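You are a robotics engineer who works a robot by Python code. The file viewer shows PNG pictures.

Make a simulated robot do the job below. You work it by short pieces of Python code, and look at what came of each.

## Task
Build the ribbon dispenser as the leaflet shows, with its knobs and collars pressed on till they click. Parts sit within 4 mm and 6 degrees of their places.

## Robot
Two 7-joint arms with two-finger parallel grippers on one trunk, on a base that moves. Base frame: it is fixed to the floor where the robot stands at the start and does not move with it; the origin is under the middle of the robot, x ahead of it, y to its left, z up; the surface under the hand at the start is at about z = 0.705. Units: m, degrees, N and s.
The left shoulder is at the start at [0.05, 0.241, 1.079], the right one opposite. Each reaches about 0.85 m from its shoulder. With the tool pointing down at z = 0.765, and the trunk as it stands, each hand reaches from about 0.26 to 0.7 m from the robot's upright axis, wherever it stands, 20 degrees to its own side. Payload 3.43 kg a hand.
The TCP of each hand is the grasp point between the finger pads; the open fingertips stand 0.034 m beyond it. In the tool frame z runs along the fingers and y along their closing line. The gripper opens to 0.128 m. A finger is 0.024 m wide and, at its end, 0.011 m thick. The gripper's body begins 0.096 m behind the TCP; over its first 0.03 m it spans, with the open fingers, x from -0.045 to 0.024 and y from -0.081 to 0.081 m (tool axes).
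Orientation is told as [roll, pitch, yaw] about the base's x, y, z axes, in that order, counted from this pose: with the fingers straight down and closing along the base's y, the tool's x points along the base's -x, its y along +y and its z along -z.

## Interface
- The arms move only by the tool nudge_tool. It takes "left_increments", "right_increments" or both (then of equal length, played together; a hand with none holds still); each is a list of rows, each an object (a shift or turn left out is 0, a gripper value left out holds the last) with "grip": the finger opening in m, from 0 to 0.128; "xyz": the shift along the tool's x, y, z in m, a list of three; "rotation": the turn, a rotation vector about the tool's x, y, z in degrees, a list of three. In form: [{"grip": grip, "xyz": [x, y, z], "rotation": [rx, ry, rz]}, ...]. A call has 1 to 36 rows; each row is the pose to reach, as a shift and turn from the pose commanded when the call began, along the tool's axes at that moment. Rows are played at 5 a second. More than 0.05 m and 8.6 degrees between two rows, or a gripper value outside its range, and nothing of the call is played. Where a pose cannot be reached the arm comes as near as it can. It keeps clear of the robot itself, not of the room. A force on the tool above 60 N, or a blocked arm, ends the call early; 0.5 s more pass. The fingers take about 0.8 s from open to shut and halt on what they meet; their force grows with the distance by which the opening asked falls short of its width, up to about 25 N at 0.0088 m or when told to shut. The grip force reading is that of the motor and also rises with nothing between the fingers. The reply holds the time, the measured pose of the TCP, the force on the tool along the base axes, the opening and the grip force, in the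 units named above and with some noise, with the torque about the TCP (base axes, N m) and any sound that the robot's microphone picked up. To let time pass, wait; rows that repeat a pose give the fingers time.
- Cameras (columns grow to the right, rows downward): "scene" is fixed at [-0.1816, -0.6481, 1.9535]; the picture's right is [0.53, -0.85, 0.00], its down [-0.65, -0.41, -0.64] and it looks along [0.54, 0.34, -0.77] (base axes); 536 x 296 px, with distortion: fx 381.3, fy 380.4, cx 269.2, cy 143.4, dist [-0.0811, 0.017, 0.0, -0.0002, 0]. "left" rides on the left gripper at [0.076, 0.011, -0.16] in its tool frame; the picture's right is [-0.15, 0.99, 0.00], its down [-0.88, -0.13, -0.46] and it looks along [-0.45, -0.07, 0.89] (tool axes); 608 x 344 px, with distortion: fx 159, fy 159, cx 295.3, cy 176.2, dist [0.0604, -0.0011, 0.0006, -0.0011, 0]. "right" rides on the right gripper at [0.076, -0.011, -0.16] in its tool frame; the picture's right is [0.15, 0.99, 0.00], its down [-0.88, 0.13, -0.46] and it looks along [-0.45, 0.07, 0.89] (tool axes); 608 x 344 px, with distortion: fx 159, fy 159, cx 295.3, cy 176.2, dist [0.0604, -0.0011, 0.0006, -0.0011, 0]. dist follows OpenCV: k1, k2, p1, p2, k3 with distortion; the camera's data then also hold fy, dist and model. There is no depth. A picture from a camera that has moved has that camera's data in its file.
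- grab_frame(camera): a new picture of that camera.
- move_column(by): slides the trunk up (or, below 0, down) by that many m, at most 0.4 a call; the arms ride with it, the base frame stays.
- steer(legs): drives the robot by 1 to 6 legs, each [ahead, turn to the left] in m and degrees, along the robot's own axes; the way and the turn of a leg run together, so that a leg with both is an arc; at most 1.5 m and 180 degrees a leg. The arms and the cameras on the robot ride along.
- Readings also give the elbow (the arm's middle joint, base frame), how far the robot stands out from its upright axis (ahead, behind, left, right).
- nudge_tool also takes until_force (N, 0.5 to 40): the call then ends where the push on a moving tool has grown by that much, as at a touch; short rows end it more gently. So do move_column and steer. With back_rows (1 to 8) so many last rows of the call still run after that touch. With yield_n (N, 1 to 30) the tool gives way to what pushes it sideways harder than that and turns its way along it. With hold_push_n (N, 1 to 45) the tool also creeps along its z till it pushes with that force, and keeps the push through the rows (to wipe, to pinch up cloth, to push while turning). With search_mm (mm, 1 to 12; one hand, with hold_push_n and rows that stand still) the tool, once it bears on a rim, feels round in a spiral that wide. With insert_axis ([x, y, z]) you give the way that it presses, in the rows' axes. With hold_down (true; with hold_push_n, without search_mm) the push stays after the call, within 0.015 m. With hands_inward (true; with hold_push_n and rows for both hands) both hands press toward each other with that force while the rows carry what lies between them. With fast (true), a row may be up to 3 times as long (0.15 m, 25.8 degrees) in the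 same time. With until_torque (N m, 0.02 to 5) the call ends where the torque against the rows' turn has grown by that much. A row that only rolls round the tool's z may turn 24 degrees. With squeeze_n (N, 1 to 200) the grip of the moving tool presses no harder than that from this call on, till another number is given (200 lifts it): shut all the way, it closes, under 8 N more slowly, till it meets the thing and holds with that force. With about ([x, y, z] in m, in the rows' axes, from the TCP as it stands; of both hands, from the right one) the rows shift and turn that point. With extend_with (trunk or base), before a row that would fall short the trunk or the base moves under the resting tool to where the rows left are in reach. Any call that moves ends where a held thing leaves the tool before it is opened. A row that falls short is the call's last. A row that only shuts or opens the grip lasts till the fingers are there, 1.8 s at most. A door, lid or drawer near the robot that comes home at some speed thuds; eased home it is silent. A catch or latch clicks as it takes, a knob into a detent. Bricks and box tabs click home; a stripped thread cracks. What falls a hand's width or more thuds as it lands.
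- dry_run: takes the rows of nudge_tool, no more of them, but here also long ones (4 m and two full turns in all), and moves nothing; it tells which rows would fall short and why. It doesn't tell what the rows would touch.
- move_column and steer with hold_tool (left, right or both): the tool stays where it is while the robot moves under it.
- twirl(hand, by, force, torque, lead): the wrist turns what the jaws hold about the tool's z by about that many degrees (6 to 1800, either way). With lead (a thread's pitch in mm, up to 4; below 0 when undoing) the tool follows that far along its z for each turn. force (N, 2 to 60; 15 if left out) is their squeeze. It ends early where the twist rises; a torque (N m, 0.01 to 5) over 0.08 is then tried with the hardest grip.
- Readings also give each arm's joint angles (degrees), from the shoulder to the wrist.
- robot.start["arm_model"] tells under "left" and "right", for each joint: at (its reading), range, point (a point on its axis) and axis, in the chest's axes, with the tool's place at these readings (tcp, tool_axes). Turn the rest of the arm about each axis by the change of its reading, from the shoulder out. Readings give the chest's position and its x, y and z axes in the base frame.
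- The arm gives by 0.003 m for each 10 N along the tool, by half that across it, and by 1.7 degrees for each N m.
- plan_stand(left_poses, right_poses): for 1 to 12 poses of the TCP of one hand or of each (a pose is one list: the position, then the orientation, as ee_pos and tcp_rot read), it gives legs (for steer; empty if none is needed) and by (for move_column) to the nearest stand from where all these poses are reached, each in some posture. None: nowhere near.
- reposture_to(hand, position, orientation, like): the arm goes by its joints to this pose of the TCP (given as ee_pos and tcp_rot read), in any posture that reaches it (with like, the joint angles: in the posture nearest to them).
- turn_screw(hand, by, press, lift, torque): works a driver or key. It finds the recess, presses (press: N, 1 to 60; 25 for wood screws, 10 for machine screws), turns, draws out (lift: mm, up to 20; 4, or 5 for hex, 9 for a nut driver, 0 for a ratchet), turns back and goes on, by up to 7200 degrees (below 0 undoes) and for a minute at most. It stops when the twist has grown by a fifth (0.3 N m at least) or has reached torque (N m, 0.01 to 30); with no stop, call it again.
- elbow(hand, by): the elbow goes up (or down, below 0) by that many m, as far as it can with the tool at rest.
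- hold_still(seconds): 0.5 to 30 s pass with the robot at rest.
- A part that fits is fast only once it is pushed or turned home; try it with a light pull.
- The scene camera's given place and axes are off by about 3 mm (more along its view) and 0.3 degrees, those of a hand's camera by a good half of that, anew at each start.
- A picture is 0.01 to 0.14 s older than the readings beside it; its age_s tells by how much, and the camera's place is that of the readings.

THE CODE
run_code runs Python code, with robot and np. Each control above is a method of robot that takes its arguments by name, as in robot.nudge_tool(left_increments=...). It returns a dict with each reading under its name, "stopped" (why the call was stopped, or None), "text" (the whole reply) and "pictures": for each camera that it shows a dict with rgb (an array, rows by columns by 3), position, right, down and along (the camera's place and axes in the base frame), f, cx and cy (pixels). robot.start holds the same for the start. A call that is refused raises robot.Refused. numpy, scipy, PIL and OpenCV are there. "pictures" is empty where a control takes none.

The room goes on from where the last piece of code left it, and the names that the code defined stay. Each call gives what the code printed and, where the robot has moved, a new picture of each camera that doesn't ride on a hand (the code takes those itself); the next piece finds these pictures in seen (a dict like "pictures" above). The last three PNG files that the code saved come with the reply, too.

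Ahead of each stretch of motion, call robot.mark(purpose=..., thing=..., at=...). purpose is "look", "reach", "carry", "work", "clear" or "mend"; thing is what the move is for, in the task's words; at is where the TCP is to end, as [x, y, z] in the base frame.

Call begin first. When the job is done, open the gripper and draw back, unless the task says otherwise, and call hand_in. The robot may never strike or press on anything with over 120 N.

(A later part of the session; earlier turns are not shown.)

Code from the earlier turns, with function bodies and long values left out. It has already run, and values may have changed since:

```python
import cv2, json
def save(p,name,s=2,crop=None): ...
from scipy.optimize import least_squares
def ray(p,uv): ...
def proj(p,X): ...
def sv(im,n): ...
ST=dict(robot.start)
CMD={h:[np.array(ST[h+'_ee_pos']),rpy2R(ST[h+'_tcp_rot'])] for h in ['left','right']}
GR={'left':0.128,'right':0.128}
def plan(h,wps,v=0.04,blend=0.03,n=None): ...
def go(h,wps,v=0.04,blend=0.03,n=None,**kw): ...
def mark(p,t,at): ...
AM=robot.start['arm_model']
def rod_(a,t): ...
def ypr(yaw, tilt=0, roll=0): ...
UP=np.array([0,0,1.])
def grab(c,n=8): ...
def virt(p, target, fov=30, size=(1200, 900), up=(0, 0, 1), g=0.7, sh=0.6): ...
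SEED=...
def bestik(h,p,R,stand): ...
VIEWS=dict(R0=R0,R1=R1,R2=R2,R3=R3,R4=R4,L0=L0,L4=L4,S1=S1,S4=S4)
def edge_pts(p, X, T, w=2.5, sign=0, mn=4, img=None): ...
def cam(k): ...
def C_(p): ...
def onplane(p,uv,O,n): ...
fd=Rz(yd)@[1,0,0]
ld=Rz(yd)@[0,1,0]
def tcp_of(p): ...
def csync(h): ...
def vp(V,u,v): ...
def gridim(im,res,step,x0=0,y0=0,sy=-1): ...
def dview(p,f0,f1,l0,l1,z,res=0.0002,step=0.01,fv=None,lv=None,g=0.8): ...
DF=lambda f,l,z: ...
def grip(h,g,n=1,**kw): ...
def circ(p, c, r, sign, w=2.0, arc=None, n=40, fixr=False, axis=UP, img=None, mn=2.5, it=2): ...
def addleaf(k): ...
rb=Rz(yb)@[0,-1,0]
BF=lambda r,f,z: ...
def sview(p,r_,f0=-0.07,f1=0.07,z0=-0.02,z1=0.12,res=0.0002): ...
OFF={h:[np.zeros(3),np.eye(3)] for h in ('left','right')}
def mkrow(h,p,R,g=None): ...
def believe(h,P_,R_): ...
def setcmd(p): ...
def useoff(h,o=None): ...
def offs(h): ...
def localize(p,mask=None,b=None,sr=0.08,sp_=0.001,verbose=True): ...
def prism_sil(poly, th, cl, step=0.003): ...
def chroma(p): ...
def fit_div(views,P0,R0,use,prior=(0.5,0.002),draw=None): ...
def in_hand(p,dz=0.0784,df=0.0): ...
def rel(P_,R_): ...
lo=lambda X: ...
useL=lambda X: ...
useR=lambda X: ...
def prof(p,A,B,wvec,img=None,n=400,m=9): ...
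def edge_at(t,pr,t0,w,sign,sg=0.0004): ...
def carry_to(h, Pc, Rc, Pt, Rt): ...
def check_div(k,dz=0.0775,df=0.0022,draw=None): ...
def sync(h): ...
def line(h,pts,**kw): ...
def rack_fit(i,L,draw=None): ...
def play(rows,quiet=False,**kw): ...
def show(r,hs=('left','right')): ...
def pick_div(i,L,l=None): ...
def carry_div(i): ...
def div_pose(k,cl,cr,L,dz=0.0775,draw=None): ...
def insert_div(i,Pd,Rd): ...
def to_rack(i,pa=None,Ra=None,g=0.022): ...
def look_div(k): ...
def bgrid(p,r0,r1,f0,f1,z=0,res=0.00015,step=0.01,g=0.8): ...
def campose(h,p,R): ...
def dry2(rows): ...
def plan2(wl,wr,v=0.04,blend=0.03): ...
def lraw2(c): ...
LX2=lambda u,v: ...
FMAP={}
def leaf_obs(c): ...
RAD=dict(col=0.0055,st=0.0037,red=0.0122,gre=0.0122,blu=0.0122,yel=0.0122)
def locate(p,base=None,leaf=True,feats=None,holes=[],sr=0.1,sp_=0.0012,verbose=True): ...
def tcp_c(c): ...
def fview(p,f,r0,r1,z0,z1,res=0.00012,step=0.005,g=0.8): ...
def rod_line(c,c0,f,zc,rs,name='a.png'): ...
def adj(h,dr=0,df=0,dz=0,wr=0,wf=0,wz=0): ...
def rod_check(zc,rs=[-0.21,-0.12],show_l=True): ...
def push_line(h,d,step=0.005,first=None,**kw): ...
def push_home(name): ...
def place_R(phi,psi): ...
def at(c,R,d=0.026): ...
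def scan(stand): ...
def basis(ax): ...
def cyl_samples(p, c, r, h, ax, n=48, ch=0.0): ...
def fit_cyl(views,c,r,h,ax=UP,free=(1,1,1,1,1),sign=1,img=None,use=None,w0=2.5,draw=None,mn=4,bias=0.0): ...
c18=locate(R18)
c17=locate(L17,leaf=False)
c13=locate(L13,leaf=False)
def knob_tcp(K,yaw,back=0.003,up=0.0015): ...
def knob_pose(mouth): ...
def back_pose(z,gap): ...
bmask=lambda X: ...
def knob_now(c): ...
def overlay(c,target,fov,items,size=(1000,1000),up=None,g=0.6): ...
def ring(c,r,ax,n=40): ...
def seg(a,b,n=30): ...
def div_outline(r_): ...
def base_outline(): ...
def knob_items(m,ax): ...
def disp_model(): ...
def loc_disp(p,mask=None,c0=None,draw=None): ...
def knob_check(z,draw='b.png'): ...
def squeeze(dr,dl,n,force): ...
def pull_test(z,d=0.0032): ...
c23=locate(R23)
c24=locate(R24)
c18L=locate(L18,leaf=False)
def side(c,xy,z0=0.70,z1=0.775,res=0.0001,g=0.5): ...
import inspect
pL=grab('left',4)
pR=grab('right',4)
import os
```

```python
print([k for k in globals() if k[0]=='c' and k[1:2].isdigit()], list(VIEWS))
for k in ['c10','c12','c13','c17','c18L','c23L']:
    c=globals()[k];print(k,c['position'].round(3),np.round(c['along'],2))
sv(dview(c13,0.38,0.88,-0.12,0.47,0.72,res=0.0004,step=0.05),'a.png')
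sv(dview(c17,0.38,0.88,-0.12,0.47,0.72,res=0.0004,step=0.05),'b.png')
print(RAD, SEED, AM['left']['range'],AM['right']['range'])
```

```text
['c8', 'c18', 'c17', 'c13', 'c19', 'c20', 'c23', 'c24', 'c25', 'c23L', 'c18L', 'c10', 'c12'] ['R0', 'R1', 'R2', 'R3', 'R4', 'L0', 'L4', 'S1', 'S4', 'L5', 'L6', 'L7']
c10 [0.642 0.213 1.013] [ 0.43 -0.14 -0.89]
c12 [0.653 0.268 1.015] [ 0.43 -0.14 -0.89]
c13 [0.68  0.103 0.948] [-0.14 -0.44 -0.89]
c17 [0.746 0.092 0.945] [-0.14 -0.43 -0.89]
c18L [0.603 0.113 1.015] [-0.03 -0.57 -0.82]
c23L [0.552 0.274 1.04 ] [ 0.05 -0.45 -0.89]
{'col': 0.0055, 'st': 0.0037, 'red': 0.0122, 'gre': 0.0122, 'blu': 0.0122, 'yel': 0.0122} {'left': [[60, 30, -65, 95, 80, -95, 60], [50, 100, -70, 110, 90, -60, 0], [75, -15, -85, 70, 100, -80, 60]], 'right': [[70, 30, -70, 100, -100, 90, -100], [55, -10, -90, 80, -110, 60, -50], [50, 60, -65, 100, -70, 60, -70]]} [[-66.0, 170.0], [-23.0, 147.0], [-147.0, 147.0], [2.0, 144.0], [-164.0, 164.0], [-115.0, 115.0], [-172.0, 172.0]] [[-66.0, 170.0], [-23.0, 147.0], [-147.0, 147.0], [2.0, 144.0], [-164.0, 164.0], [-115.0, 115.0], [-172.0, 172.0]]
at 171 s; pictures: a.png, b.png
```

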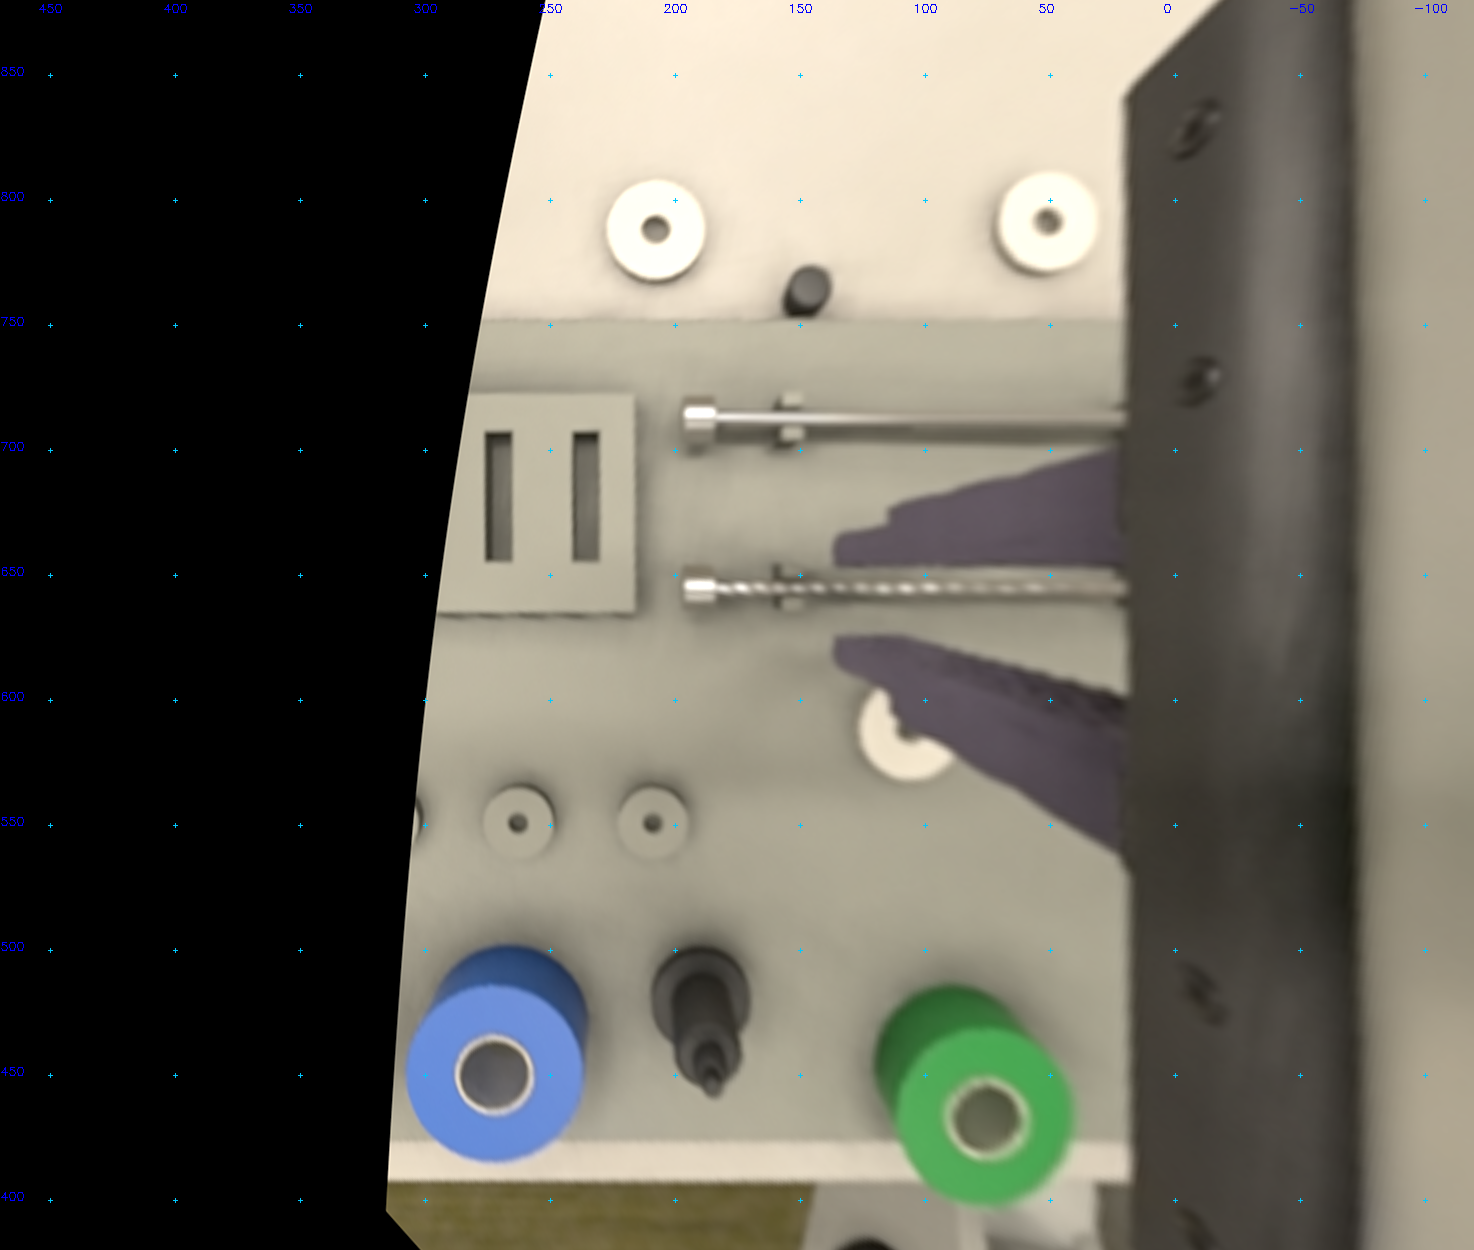

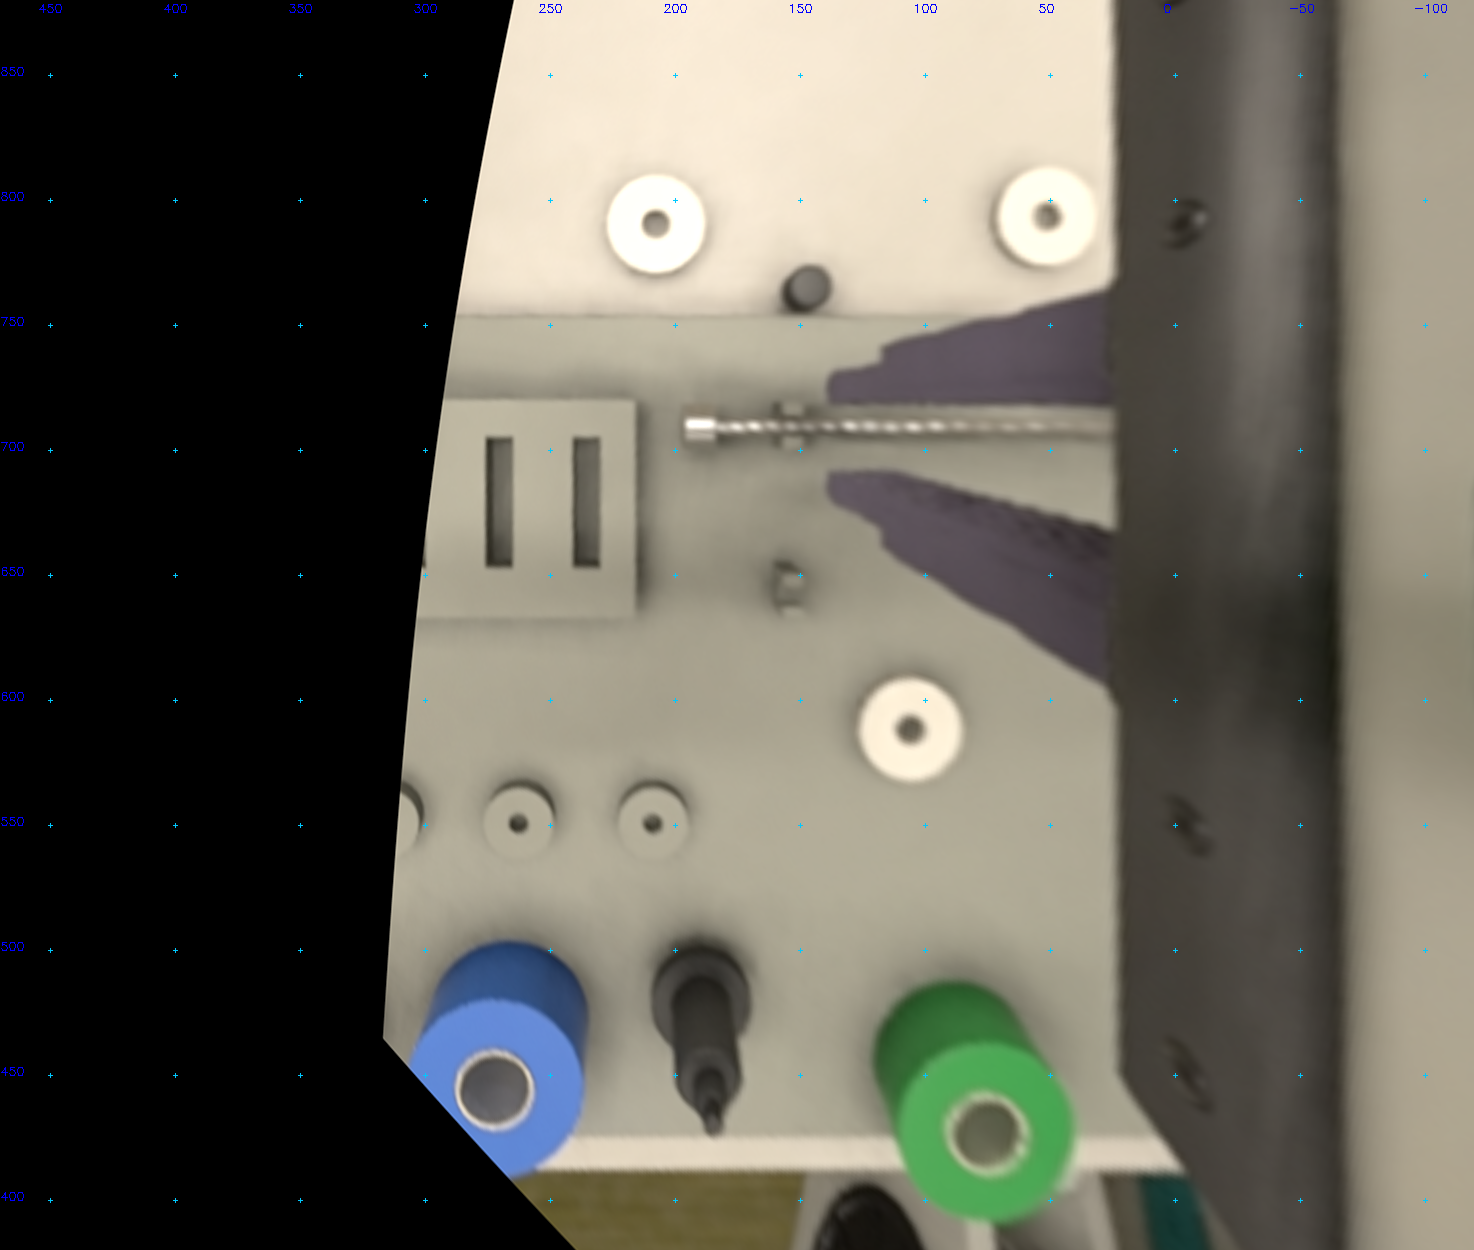

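```python
stand=[0.1815,-0.139,-6.8,1.089]
SP={'sp1':np.array([0.505,0.109,0.722]),'sp2':np.array([0.631,0.298,0.722]),'sp3':np.array([0.831,0.285,0.715]),'sp4':np.array([0.888,0.218,0.715])}
T_={'sp1':SP['sp1']+[0,0,.008],'st1':FMAP['st1']+[0,0,.012],'st1h':FMAP['st1']+[0,0,.08],'red':FMAP['red']-[0,0,.02],'col1':FMAP['col1']-[0,0,.005],'col2':FMAP['col2']-[0,0,.005],'col3':FMAP['col3']-[0,0,.005],'col4':FMAP['col4']-[0,0,.005],'green':FMAP['green']-[0,0,.02],'blue':FMAP['blue']-[0,0,.02],'yellow':FMAP['yellow']-[0,0,.02],'sp2':SP['sp2']+[0,0,.008],'sp3':SP['sp3']+[0,0,.008],'sp4':SP['sp4']+[0,0,.008]}
for k,c in T_.items():
    s=k.ljust(7)
    for yaw,tilt in [(-10,0),(-10,15),(-55,0),(-55,15),(-100,0),(-100,15),(35,20),(80,20)]:
        R=ypr(yaw,tilt);q,e,pts=bestik('left',c-R[:,2]*0.034,R,stand)
        s+=' | %s'%('%4d%4d%5d%5d'%(q[3],q[4],q[5],q[6]) if e<1e-3 else '   --%5.0f        '%(e*1000))
    print(s)
print(ST['left_joint angles'],ST['right_joint angles'],ST.get('chest'), [k for k in ST])
```

```text
sp1     |  136  70  -86   57 |    --   24         |  136  70  -85   12 |  141  67  -57    5 |  136  70  -84  -32 |  131  85  -66  -51 |    --   24         |  136  57 -113  163
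st1     |  122  73  -89   47 |  135  57  -74   55 |  122  73  -88    3 |  127  75  -64   -3 |  122  74  -87  -41 |  116  88  -74  -57 |  136  46  -97  109 |  122  56 -112  149
st1h    |  124  82  -98   49 |  138  70  -82   54 |  124  82  -97    4 |  130  85  -73   -3 |  124  83  -96  -40 |  119  95  -83  -54 |  139  59 -105  109 |  126  72 -113  154
red     |  111  62 -100   83 |  123  45 -101   92 |  111  64  -97   39 |  125  51  -87   41 |  111  66  -95   -4 |  118  66  -82  -12 |  112  50 -112  141 |    --   22        
col1    |  114  67  -94   59 |  128  50  -87   68 |  114  68  -92   15 |  124  63  -74   13 |  114  69  -91  -29 |  113  79  -78  -41 |  124  44 -106  117 |  108  58 -112  159
col2    |  131  56 -106  104 |  138  37 -112  114 |  131  58 -103   61 |    --    6         |  131  59 -100   18 |  139  52  -85    7 |    --    3         |    --   79        
col3    |   51  69  -87   16 |   77  61  -76   29 |   51  71  -86  -27 |   66  75  -74  -27 |   51  73  -85  -72 |   42  82  -84  -85 |   76  48  -85   81 |   51  48  -95  116
col4    |   48  66  -88   31 |   75  55  -80   46 |   48  69  -86  -12 |   70  68  -75   -7 |   48  72  -85  -57 |   50  79  -81  -65 |   67  46  -90   94 |   32  48  -95  122
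green   |  141  60  -97   80 |    --   39         |  141  61  -95   36 |    --   31         |  141  62  -93   -7 |  141  68  -72  -24 |    --   13         |    --   36        
blue    |  133  73  -72   42 |    --    3         |  133  73  -72   -2 |  133  79  -43  -15 |  133  73  -72  -47 |  123  94  -58  -70 |    --   22         |  137  53 -102  150
yellow  |  122  82  -64   22 |  130  69  -36   29 |  122  82  -64  -22 |  119 100  -40  -43 |  122  81  -65  -67 |  109 106  -59  -91 |  139  44  -58   98 |  132  56  -85  136
sp2     |   97  82  -80   11 |  109  81  -54   15 |   97  83  -79  -33 |   97 100  -60  -46 |   97  83  -79  -77 |   83 100  -79  -94 |  118  58  -66   79 |  108  58  -91  119
sp3     |   16  69  -83  -20 |   58  73  -72   -3 |   16  71  -83  -65 |   33  82  -79  -65 |   16  73  -83 -110 |    --   40         |   68  56  -75   56 |   47  50  -87   93
sp4     |    --  136         |   41  69  -72   -4 |    --   80         |    --   10         |    --   45         |    --  145         |   50  53  -75   54 |    --   71        
[76.7, -3.3, -84.7, 77.9, 85.6, -81.9, -41.9] [87.2, 131.7, -107.9, 119.8, -50.7, 62.7, -89.0] None ['stopped', 'text', 'time', 'left_ee_pos', 'left_tcp_rot', 'left_force', 'left_wrist_torque', 'left_finger_gap', 'left_grasp_force', 'left_joint angles', 'left_elbow', 'right_ee_pos', 'right_tcp_rot', 'right_force', 'right_wrist_torque', 'right_finger_gap', 'right_grasp_force', 'right_joint angles', 'right_elbow', 'trunk travel left (down, up)', 'robot x, y, heading', 'stands out', 'chest position', 'chest axes', 'pictures', 'arm_model', "right joints allow a turn about the tool's z of", "left joints allow a turn about the tool's z of", 'left_mean force', 'right_mean force', 'stopped in row 3 (left hand)', 'stopped in row 5 (left hand)',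 'stopped in row 18 (left hand)', 'stopped in row 8 (left hand)', 'heard']
at 171 s; pictures: none, as the robot has not moved
```

```python
def tip(c,R,g=None): return (np.array(c)-R[:,2]*0.034,R,g)
def hand_pts(p,R,g):
    P=[]
    for s in (1,-1):
        for z in np.linspace(0.034,-0.096,14):
            th=0.011 if z>0.016 else 0.016+(0.016-z)*0.11
            for x in (-0.012,0,0.012):
                for y in (g/2,g/2+th): P.append([x,s*y,z])
    w=max(0.07,min(0.081,g/2+0.02))
    for x in (-0.045,-0.01,0.03):
        for y in np.linspace(-w,w,7):
            for z in (-0.096,-0.126,-0.17): P.append([x,y,z])
    for x in (0.06,0.1):
        for y in (-0.035,0.035):
            for z in (-0.14,-0.19): P.append([x,y,z])
    for a in np.linspace(0,6.28,8,endpoint=False):
        for z in (-0.2,-0.25,-0.3): P.append([0.05*np.cos(a),0.05*np.sin(a),z])
    return np.array(p)+np.array(P)@R.T
OBS={k:(v[:2],0.02,v[2]+0.039) for k,v in SP.items()}
OBS.update({k:(FMAP[k][:2],0.034,FMAP[k][2]+0.002) for k in ['red','green','blue','yellow']})
def clear(rows,skip=()):
    out={}
    for p,R,g in rows:
        X=hand_pts(p,R,g)
        for k,(c,r,zt) in OBS.items():
            if k in skip: continue
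            d=np.hypot(np.maximum(np.linalg.norm(X[:,:2]-c,axis=1)-r,0),np.maximum(X[:,2]-zt,0)).min();out[k]=min(out.get(k,9),d)
        f,l=X@fd,X@ld
        out['screen']=min(out.get('screen',9),np.sqrt(np.maximum(0.452-l,0)**2+np.maximum(0.61-f,0)**2+np.maximum(X[:,2]-1.0,0)**2).min())
        out['z']=min(out.get('z',9),X[:,2].min()-0.7)
    return {k:round(v*1000) for k,v in out.items() if v<0.06}
Rs_=ypr(-100,15)
p0=CMD['left'][0]
w=[(p0-rb*0.015+UP*0.045,None,0.01),tip(np.r_[SP['sp1'][:2]+[0.005,-0.05],0.815],Rs_,0.05),tip(np.r_[SP['sp1'][:2],0.775],Rs_,0.05)]
rows={'left':plan('left',w,0.045,0.05)}
print(clear(rows['left']),len(rows['left']))
if dry2(rows):
    mark('reach','spindle',rows['left'][-1][0]);r=play(rows)
    p=grab('left');c30=locate(p,leaf=False)
    save(p['rgb'][::-1,::-1].copy(),'l.png',2.5)
    print(tcp_c(c30)[0]-CMD['left'][0])
```

```text
{'sp1': 13, 'blue': 45} 12
every row is in reach
left pos [0.5071, 0.1194, 0.8082] rot [0.1, -15.0, -100.3] F [-0.2, -0.3, -0.3] T [0.01, -0.01, 0.01] gap 0.0501 gf 0.1 J [66, 90, -77, 134, 94, -73, -51]
  t 174.0 []
locate left 8 ['col1', 'st1', 'st2', 'st3', 'col3', 'col4', 'green', 'blue'] base pts 0 med 1.02 rot [-0.23  0.13  0.12] shift (r,f,z) [1.32 0.71 1.81]
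[-0.002   0.0008  0.0011]
at 174 s; pictures: scene, l.png
```

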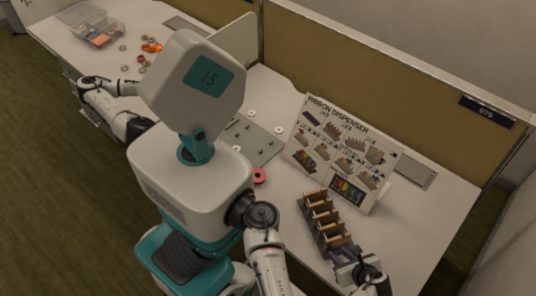

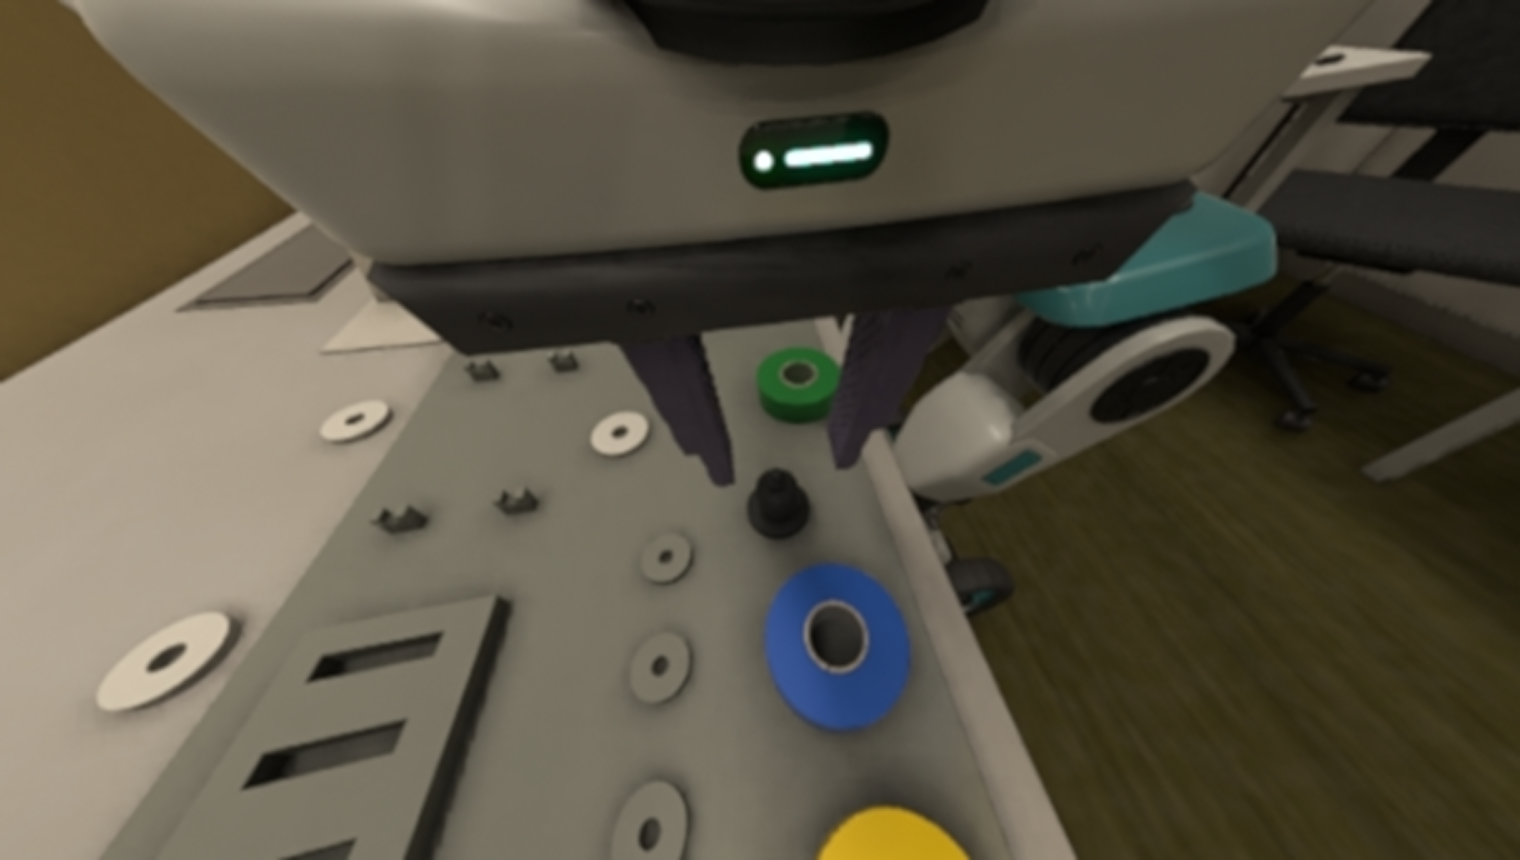

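```python
def sp_prof(d):
    # z from the flange's top; d: flange r, flange t, body r, body h, seat r, seat h, pin r, pin h, low pin h
    rf,tf,rb_,hb,rs,hs,rp,hp,hl=d
    return np.array([(-tf-hl,rp),(-tf,rp),(-tf,rf),(0,rf),(0,rb_),(hb-0.0015,rb_),(hb,rb_-0.0015),(hb,rs),(hb+hs-0.001,rs),(hb+hs,rs-0.001),(hb+hs,rp),(hb+hs+hp,rp)])
SD=np.array([0.019,0.0037,0.01175,0.0255,0.0055,0.007,0.0032,0.005,0.005])
def in_solid(X,c,ax,pr):
    z=(X-c)@ax;r=np.linalg.norm(X-c-z[...,None]*ax,axis=-1);zz=pr[:,0]+np.arange(len(pr))*1e-9
    return r<np.interp(z,zz,pr[:,1],left=-1,right=-1)
def finger_mask(c,g,m=0.0015):
    p,R=tcp_c(c);M=np.zeros((344*3,608*3),np.uint8)
    for s in (1,-1):
        for z0,z1,t0,t1 in [(0.034+m,0.016,0.011,0.012),(0.018,-0.096,0.016,0.03)]:
            P=[[x,s*y,z] for z,t in((z0,t0),(z1,t1)) for x in(-0.012-m,0.012+m) for y in(g/2-m,g/2+t+m)]
            uv=proj(c,p+np.array(P)@R.T);cv2.fillConvexPoly(M,cv2.convexHull(((uv+.5)*3).astype(np.int32)),1)
    return M
def rev_samples(c,P0,ax,pr,n=48):
    e1,e2,ax=basis(ax);a=np.linspace(0,2*np.pi,n,endpoint=False);N=np.outer(np.cos(a),e1)+np.outer(np.sin(a),e2);S=[]
    for i in range(len(pr)):
        k=max(1,int(0.012/pr[i,1]*1.0))
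        for nn in N[::k]: S.append((i,i,0,nn,np.cross(ax,nn)))
    v=c['position']-P0;v=v-ax*(v@ax);D=np.linalg.norm(v);v/=D;u=np.cross(ax,v)
    for i in range(len(pr)-1):
        L=pr[i+1,0]-pr[i,0]
        if L>0.003 and abs(pr[i+1,1]-pr[i,1])<1e-6:
            cs=pr[i,1]/D
            for s in (1,-1):
                for t in (np.arange(int(L/0.002))+.5)/int(L/0.002): S.append((i,i+1,t,v*cs+s*u*np.sqrt(1-cs*cs),ax))
    I,J,t,N,T=[np.array([s[k] for s in S]) for k in range(5)]
    zr=pr[I]*(1-t[:,None])+pr[J]*t[:,None];X=P0+np.outer(zr[:,0],ax)+N*zr[:,1:]
    d=X-c['position'];d/=np.linalg.norm(d,axis=1)[:,None];O=np.cross(d,T);O/=np.linalg.norm(O,axis=1)[:,None]
    ss=np.linspace(-0.05,0.05,401)[None,:,None];hit=lambda Y:in_solid(Y[:,None]+ss*((Y-c['position'])/np.linalg.norm(Y-c['position'],axis=1)[:,None])[:,None],P0,ax,pr).any(1)
    h1,h2=hit(X+O*0.0002),hit(X-O*0.0002);O=np.where(h1[:,None],-O,O);k=(h1!=h2)&~hit(X+O*0.0012)
    return I[k],J[k],t[k],N[k],T[k],O[k]
def fit_rev(views,P0,ax=UP,d=None,prof_=None,free=(1,1,1,0,0),fd_=(),sign=1,img=None,gaps=None,draw=None,w0=2.5,mn=4,bias=0.0,use=None,pr_=0.01):
    prof_=prof_ or sp_prof;d=np.array(SD if d is None else d,float);e1,e2,a0=basis(ax)
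    x=np.r_[P0,0,0,d];x0=x.copy();fr=np.r_[np.where(free)[0],5+np.array(fd_,int)].astype(int)
    AX=lambda x:(lambda a:a/np.linalg.norm(a))(a0+(e1*x[3]+e2*x[4])*30)
    def pts(x,I,J,t,N):
        pr=prof_(x[5:]);a=AX(x);zr=pr[I]*(1-t[:,None])+pr[J]*t[:,None];N=N-np.outer(N@a,a);N/=np.linalg.norm(N,axis=1)[:,None];return x[:3]+np.outer(zr[:,0],a)+N*zr[:,1:]
    Ms=[finger_mask(c,g) if g is not None else None for c,g in zip(views,gaps or [None]*len(views))]
    for w in (w0,2,1.5,1.5):
        obs=[]
        for c,M in zip(views,Ms):
            I,J,t,N,T,O=rev_samples(c,x[:3],AX(x),prof_(x[5:]));X=pts(x,I,J,t,N);uv=proj(c,X)
            tt=proj(c,X+T*1e-4)-uv;nn=np.c_[-tt[:,1],tt[:,0]];sg=np.nan_to_num(np.sign((nn*(proj(c,X+O*1e-4)-uv)).sum(1)),nan=1)
            e,nn,ok,st=edge_pts(c,X,T,w,sg*sign,mn,None if img is None else img(c))
            if M is not None: q=np.clip(np.nan_to_num((uv+.5)*3).astype(int),0,[608*3-1,344*3-1]);ok&=M[q[:,1],q[:,0]]==0
            if use is not None: ok&=use(c,X,N)
            obs.append((c,(I[ok],J[ok],t[ok],N[ok]),e[ok],nn[ok]*sg[ok,None]))
        def f(y):
            z=x.copy();z[fr]=y;return np.r_[np.concatenate([(((proj(c,pts(z,*S)).reshape(-1,2)-e)*nn).sum(1)+bias)/0.25 for c,S,e,nn in obs if len(e)]),(y-x0[fr])/np.where(fr<5,pr_,0.001)]
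        s=least_squares(f,x[fr],loss='soft_l1',x_scale=0.001);x[fr]=s.x
    sd=np.sqrt(np.diag(np.linalg.inv(s.jac.T@s.jac)))
    if draw:
        ims=[];pr=prof_(x[5:])
        for c,S,e,nn in obs:
            m=x[:3]+AX(x)*pr[:,0].mean();im,V=virt(c,m,2*np.degrees(max(0.04,pr[:,1].max()*1.5)/np.linalg.norm(m-c['position'])),(500,500),up=np.array(c['down']),g=0.55);im=im.copy()
            if len(e):
                for q in proj(V,c['position']+ray(c,e)).reshape(-1,2): cv2.circle(im,tuple(int(round(a)) for a in q),2,(0,255,0),-1)
                for q in proj(V,pts(x,*S)).reshape(-1,2): cv2.circle(im,tuple(int(round(a)) for a in q),1,(255,0,0),-1)
            ims.append(im)
        sv(np.hstack(ims),draw)
    print('fit',x[:3].round(4),'ax',AX(x).round(3),'d',(x[5:]*1000).round(1) if len(fd_) else '','n',[len(o[2]) for o in obs],'med',round(0.25*np.median(abs(s.fun)),2),'sd',(sd*1000).round(2))
    return x[:3],AX(x),x[5:]
P1,a1,d1=fit_rev([c30,c13,c17],SP['sp1'],free=(1,1,1,0,0),fd_=(0,1,2,3,4,5,6,7),gaps=[0.05,None,None],draw='a.png')
for c,g in[(c30,0.05),(c13,None),(c17,None)]: fit_rev([c],P1,d=d1,free=(1,1,0,0,0),gaps=[g])
im=cv2.resize(p['rgb'],None,fx=3,fy=3,interpolation=cv2.INTER_CUBIC);M=finger_mask(c30,0.05,0);im[cv2.morphologyEx(M,cv2.MORPH_GRADIENT,np.ones((2,2)))>0]=(255,0,0);sv(cv2.resize(im[::-1,::-1][330:700,700:1200].copy(),None,fx=2,fy=2),'b.png')
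```

```text
fit [0.5065 0.108  0.7235] ax [0. 0. 1.] d [19.8  4.2 11.9 25.1  5.6  7.   3.4  4.5  5. ] n [71, 86, 97] med 0.1 sd [0.07 0.03 0.16 0.05 0.24 0.05 0.18 0.27 0.4  0.1  0.42]
fit [0.5066 0.1081 0.7235] ax [0. 0. 1.] d  n [71] med 0.1 sd [0.07 0.09]
fit [0.5065 0.1079 0.7235] ax [0. 0. 1.] d  n [85] med 0.1 sd [0.07 0.04]
fit [0.5064 0.1079 0.7235] ax [0. 0. 1.] d  n [97] med 0.1 sd [0.07 0.04]
at 174 s; pictures: a.png, b.png
```

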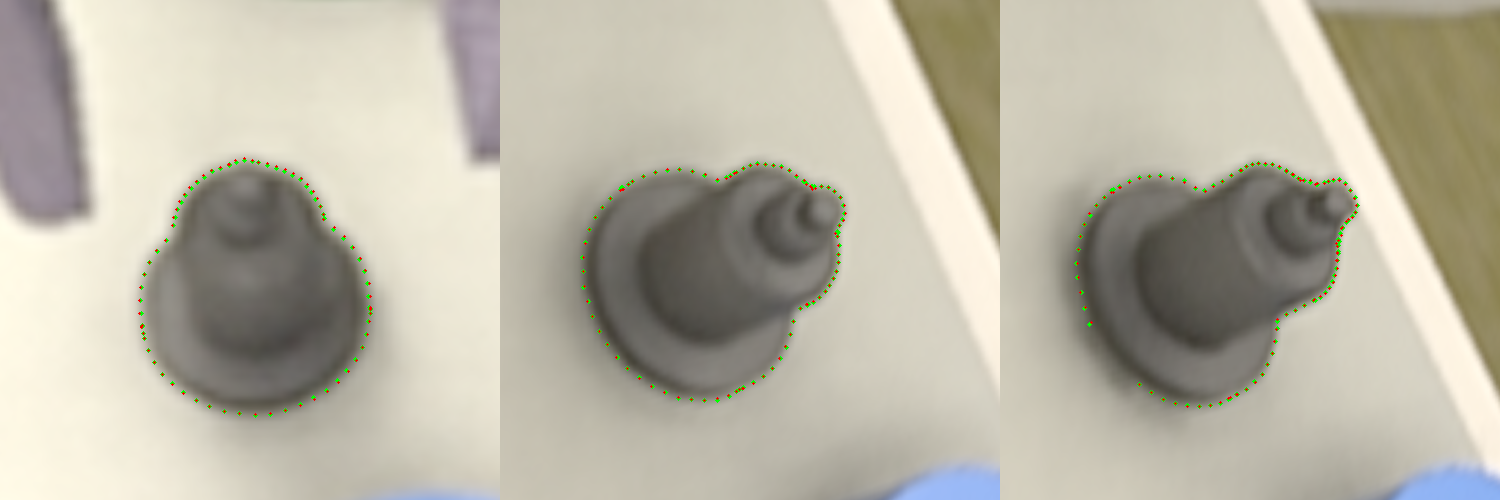

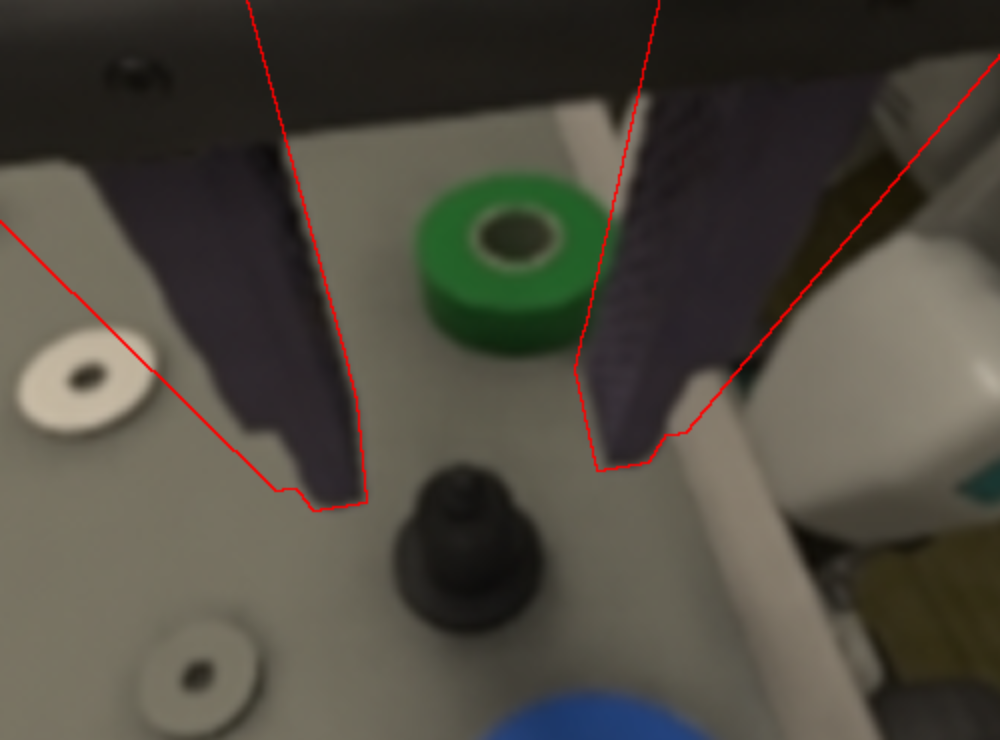

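```python
SD=d1.copy();SD[8]=0.0055;SP['sp1']=P1
believe('left',*tcp_c(c30))
def hdir(R): v=R[:,2]*[1,1,0];return v/max(np.linalg.norm(v),1e-9)
tg=tip(P1+UP*0.007+hdir(Rs_)*0.002,Rs_,0.034)
mark('reach','spindle',tg[0])
r=go('left',[(tg[0]+UP*0.03,Rs_,0.042),tg],v=0.02,blend=0.01)
p=grab('left');c31=locate(p,leaf=False);pp,RR=tcp_c(c31)
P1b,_,_=fit_rev([c31],P1,free=(1,1,0,0,0),gaps=[0.034],draw='a.png')
print('spindle in tool',((P1b+UP*0.015-pp)@RR*1000).round(1),(pp-tg[0]).round(4))
```

```text
left pos [0.5096, 0.1134, 0.7603] rot [0.0, -15.0, -99.7] F [0.3, -0.1, 0.3] T [-0.01, 0.0, 0.01] gap 0.0383 gf 0.0 J [60, 86, -81, 131, 87, -66, -50]
  t 175.6 []
locate left 5 ['col1', 'st1', 'st2', 'col4', 'blue'] base pts 0 med 0.79 rot [-0.03  0.16 -0.07] shift (r,f,z) [ 1.51 -0.48 -0.29]
fit [0.5066 0.1077 0.7235] ax [0. 0. 1.] d  n [58] med 0.1 sd [0.07 0.08]
spindle in tool [-0.  -0.8 24.7] [ 0.0008 -0.0008 -0.001 ]
at 176 s; pictures: scene, a.png
```

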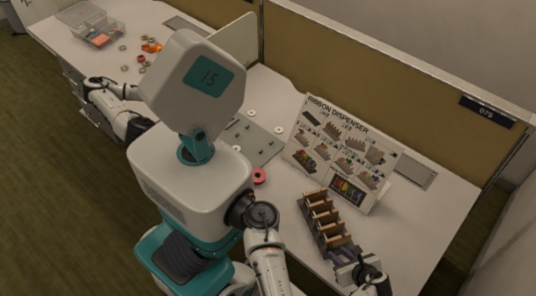

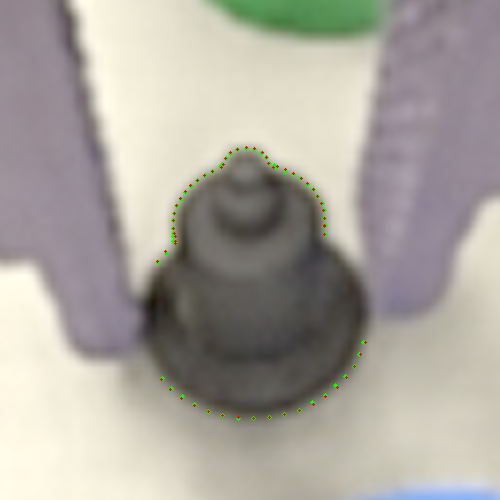

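```python
believe('left',pp,RR)
q=pp+RR[:,1]*-0.0008
r=play({'left':[(q,RR,None),(q,RR,None)]},quiet=True) if False else play({'left':[(q,RR,GR['left']),(q,RR,0.0)]})
p=grab('left');c32=locate(p,leaf=False);pp,RR=tcp_c(c32)
Pg,ag,_=fit_rev([c32],P1,free=(1,1,0,1,1),gaps=[0.023],draw='a.png')
print('spindle in tool',((Pg-pp)@RR*1000).round(1),(ag@RR).round(3))
```

```text
left pos [0.5081, 0.115, 0.762] rot [0.0, -15.0, -99.7] F [0.4, -0.3, -0.8] T [0.0, 0.01, 0.0] gap 0.0232 gf 24.7 J [60, 86, -81, 132, 87, -66, -50]
  t 176.3 []
locate left 4 ['col1', 'st1', 'st2', 'blue'] base pts 0 med 0.88 rot [-0.04  0.09 -0.24] shift (r,f,z) [ 1.57 -0.3   2.87]
fit [0.5057 0.1074 0.7235] ax [0.009 0.02  1.   ] d  n [35] med 0.1 sd [0.17 0.13 0.23 0.26]
spindle in tool [ 3.6 -0.5 39. ] [-0.238  0.002 -0.971]
at 176 s; pictures: scene, a.png
```

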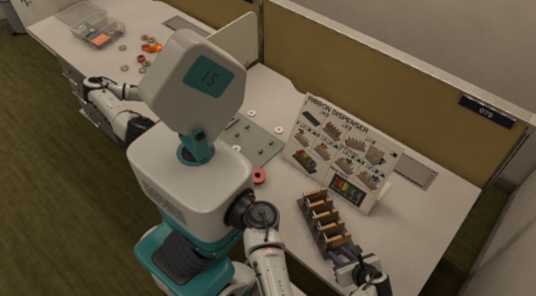

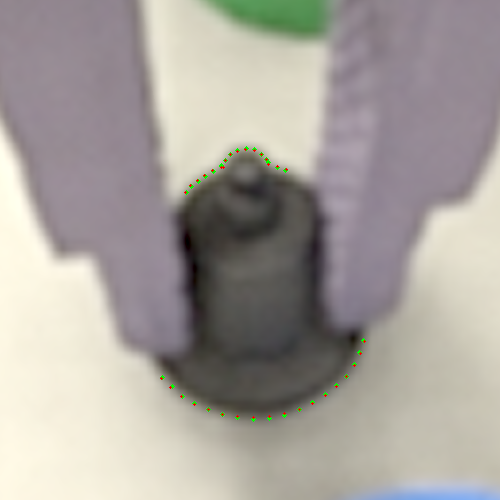

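```python
believe('left',pp,RR)
held=dict(p=(Pg-pp)@RR,a=np.array([-0.25,0,-0.968]))
def hold_pose(Pt,R): return (np.array(Pt)-R@held['p'],R)
S1=FMAP['st1'].copy()
t1=hold_pose(S1+UP*(0.0097+0.008),Rs_)
mark('carry','spindle',t1[0]-UP*0.013)
r=go('left',[(pp+UP*0.03,Rs_),(t1[0]+UP*0.015,Rs_),t1],v=0.025,blend=0.025)
p=grab('left');c33=locate(p,leaf=False,feats=[k for k in FMAP if k!='st1']);pp,RR=tcp_c(c33)
Pg,ag,_=fit_rev([c33],pp+RR@held['p'],ax=RR@held['a'],free=(1,1,0,0,0),gaps=[0.023],draw='a.png')
print('spindle in tool',((Pg-pp)@RR*1000).round(1),(ag@RR).round(3),'off',(Pg-S1).round(4))
save(p['rgb'][::-1,::-1].copy(),'l.png',2.5)
```

```text
left pos [0.581, 0.1211, 0.7769] rot [0.2, -14.8, -100.5] F [-0.4, 0.0, -0.7] T [0.01, 0.01, -0.04] gap 0.0232 gf 25.1 J [66, 78, -79, 117, 92, -72, -57]
  t 178.0 []
locate left 5 ['st2', 'st3', 'col3', 'col4', 'blue'] base pts 0 med 0.86 rot [-0.08  0.04  0.04] shift (r,f,z) [ 1.07 -0.41  1.04]
fit [0.5786 0.1154 0.7388] ax [-0.004  0.009  1.   ] d  n [36] med 0.15 sd [0.12 0.1 ]
spindle in tool [ 3.7 -0.5 38.9] [-0.25  -0.    -0.968] off [0.0007 0.0001 0.0185]
at 178 s; pictures: scene, a.png, l.png
```

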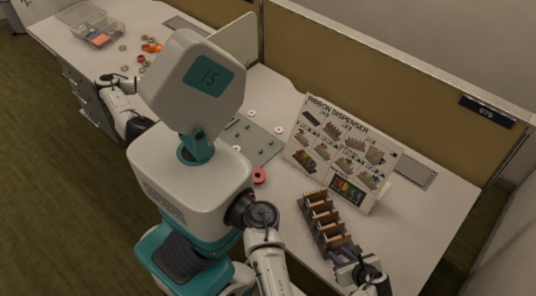

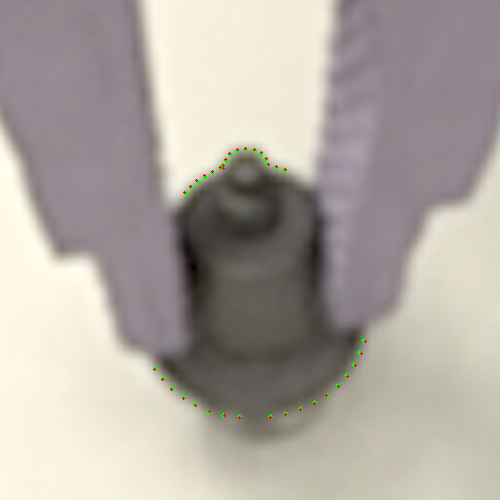

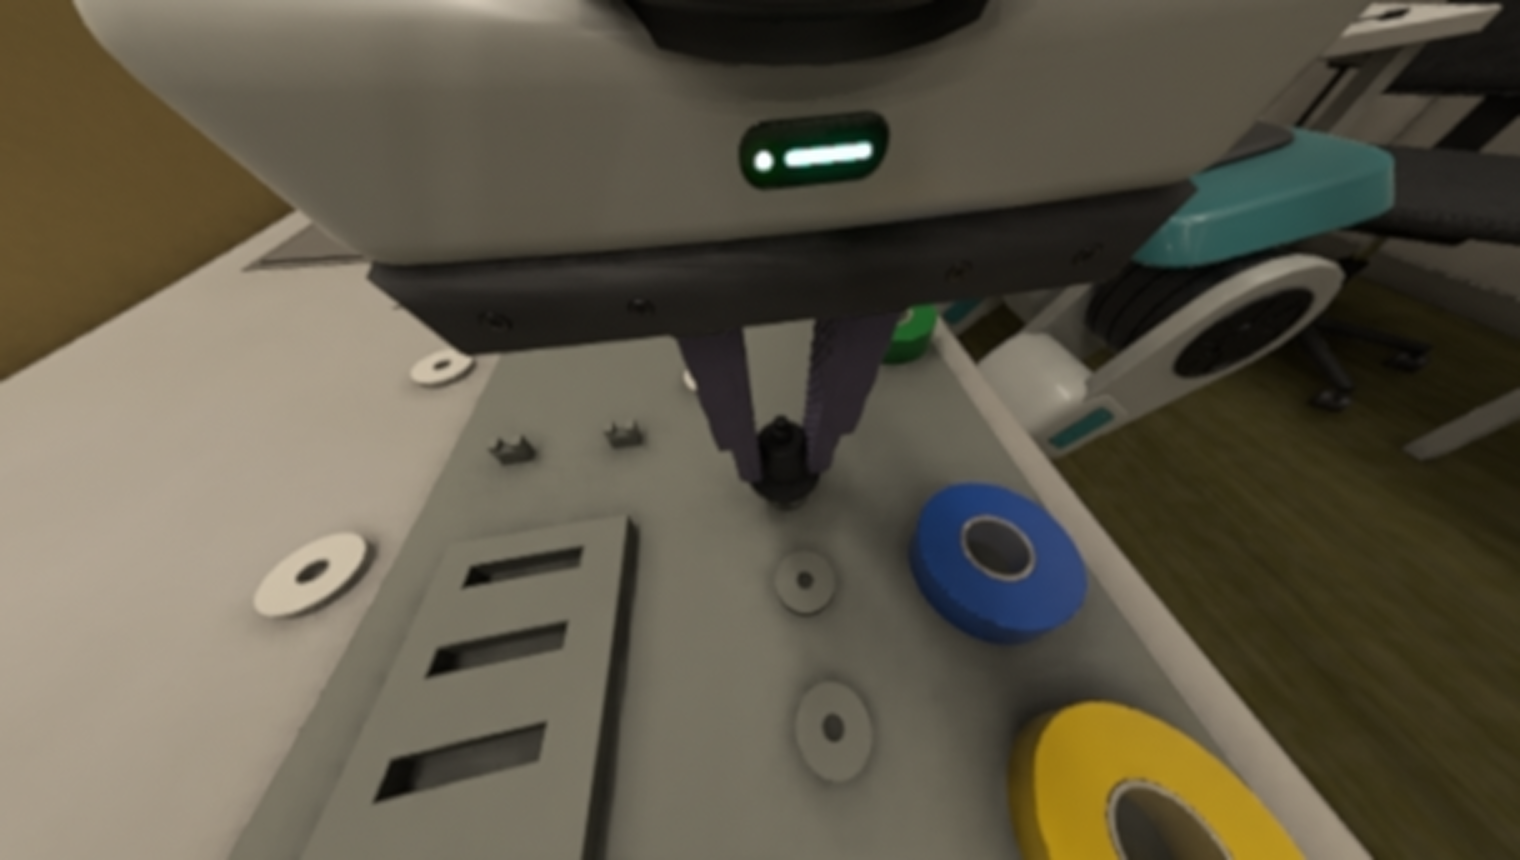

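```python
believe('left',pp,RR)
d=(S1-Pg)*[1,1,0]
r=line('left',[pp+d-UP*z for z in (0.003,0.007,0.011,0.0145,0.017)],until_force=3)
def chk_sp(S,feats,g=0.023):
    p=grab('left');c=locate(p,leaf=False,feats=feats);pp,RR=tcp_c(c)
    Pg,ag,_=fit_rev([c],pp+RR@held['p'],ax=RR@held['a'],free=(1,1,0,0,0),gaps=[g],draw='a.png')
    print('spindle in tool',((Pg-pp)@RR*1000).round(1),'off',(Pg-S).round(4));return c,pp,RR,Pg
c34,pp,RR,Pg=chk_sp(S1,[k for k in FMAP if k!='st1'])
```

```text
left pos [0.5809, 0.1223, 0.7624] rot [0.1, -14.8, -100.5] F [0.6, 0.4, 1.3] T [0.01, 0.01, -0.01] gap 0.0232 gf 25.3 J [65, 78, -80, 117, 91, -70, -57]
  t 179.6 ["stopped in row 5 (left hand): the force on the tool changed by as much as was asked; the commanded pose now lies on the row's line, as far along as the tool got"]
locate left 5 ['st2', 'st3', 'col3', 'col4', 'blue'] base pts 0 med 1.05 rot [-0.08  0.03  0.07] shift (r,f,z) [ 1.94 -1.26  1.42]
fit [0.5774 0.1157 0.7248] ax [-0.003  0.009  1.   ] d  n [37] med 0.11 sd [0.11 0.09]
spindle in tool [ 3.9 -0.5 38.9] off [-0.0005  0.0003  0.0045]
at 180 s; pictures: scene, a.png
```

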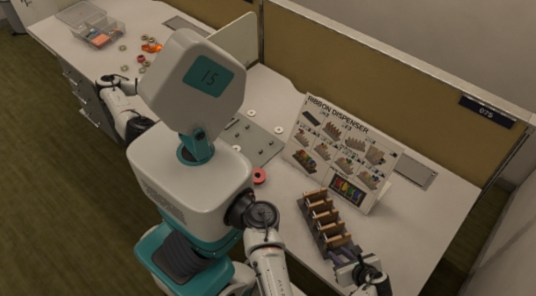

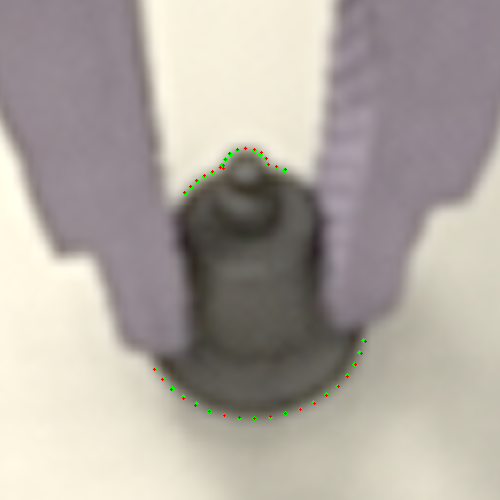

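```python
believe('left',pp,RR);SPN=Pg.copy()
def spool_prof(d): return np.array([(-d[1],0.0122),(-d[1],d[0]),(0,d[0]),(0,0.0122)])
def sat(c):
    if 'sat' not in c: f=c['fl'];c['sat']=(f.max(2)-f.min(2)).astype(np.float32)
    return c['sat']
def colim(name):
    v={'red':[1,-.5,-.5],'green':[-.5,1,-.5],'blue':[-.7,-.3,1],'yellow':[.5,.5,-1]}[name];return lambda c:(c['fl']@np.array(v)).astype(np.float32)
cL=locate(pL,leaf=True)
ax0=rod_(fd,np.radians(6))@UP;print(ax0,ax0@ld)
if ax0@ld>0: ax0=rod_(fd,np.radians(-6))@UP
vs=[c for c in [cL,c18L,c18,c23,c24] ];print([proj(c,FMAP['red']).round() for c in vs])
Pr,ar,dr=fit_rev([c18L,c18,c23],FMAP['red'],ax0,d=[0.034,0.024],prof_=spool_prof,free=(1,1,1,1,1),fd_=(0,1),sign=-1,img=colim('red'),draw='a.png')
Pb,ab,db=fit_rev([c13,c30,c33],FMAP['blue'],UP,d=[0.034,0.024],prof_=spool_prof,free=(1,1,1,0,0),fd_=(0,1),sign=-1,img=colim('blue'),draw='b.png')
```

```text
locate left 112 ['col2'] base pts 0 med 0.24 rot [-0.03 -0.04 -0.06] shift (r,f,z) [ 1.8  -0.17  0.11]
[-0.0173 -0.1031  0.9945] -0.10452846326765347
[array([132.,  40.]), array([270., 201.]), array([230.,  79.]), array([nan, nan]), array([nan, nan])]
fit [ 0.5273 -0.1496  0.734 ] ax [-0.034 -0.145  0.989] d [32.6 23.2] n [33, 69, 0] med 0.11 sd [0.26 0.13 0.17 0.28 0.2  0.07 0.32]
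fit [0.5036 0.1875 0.7371] ax [0. 0. 1.] d [32.8 22.4] n [70, 69, 69] med 0.18 sd [0.06 0.03 0.08 0.04 0.18]
at 180 s; pictures: a.png, b.png
```

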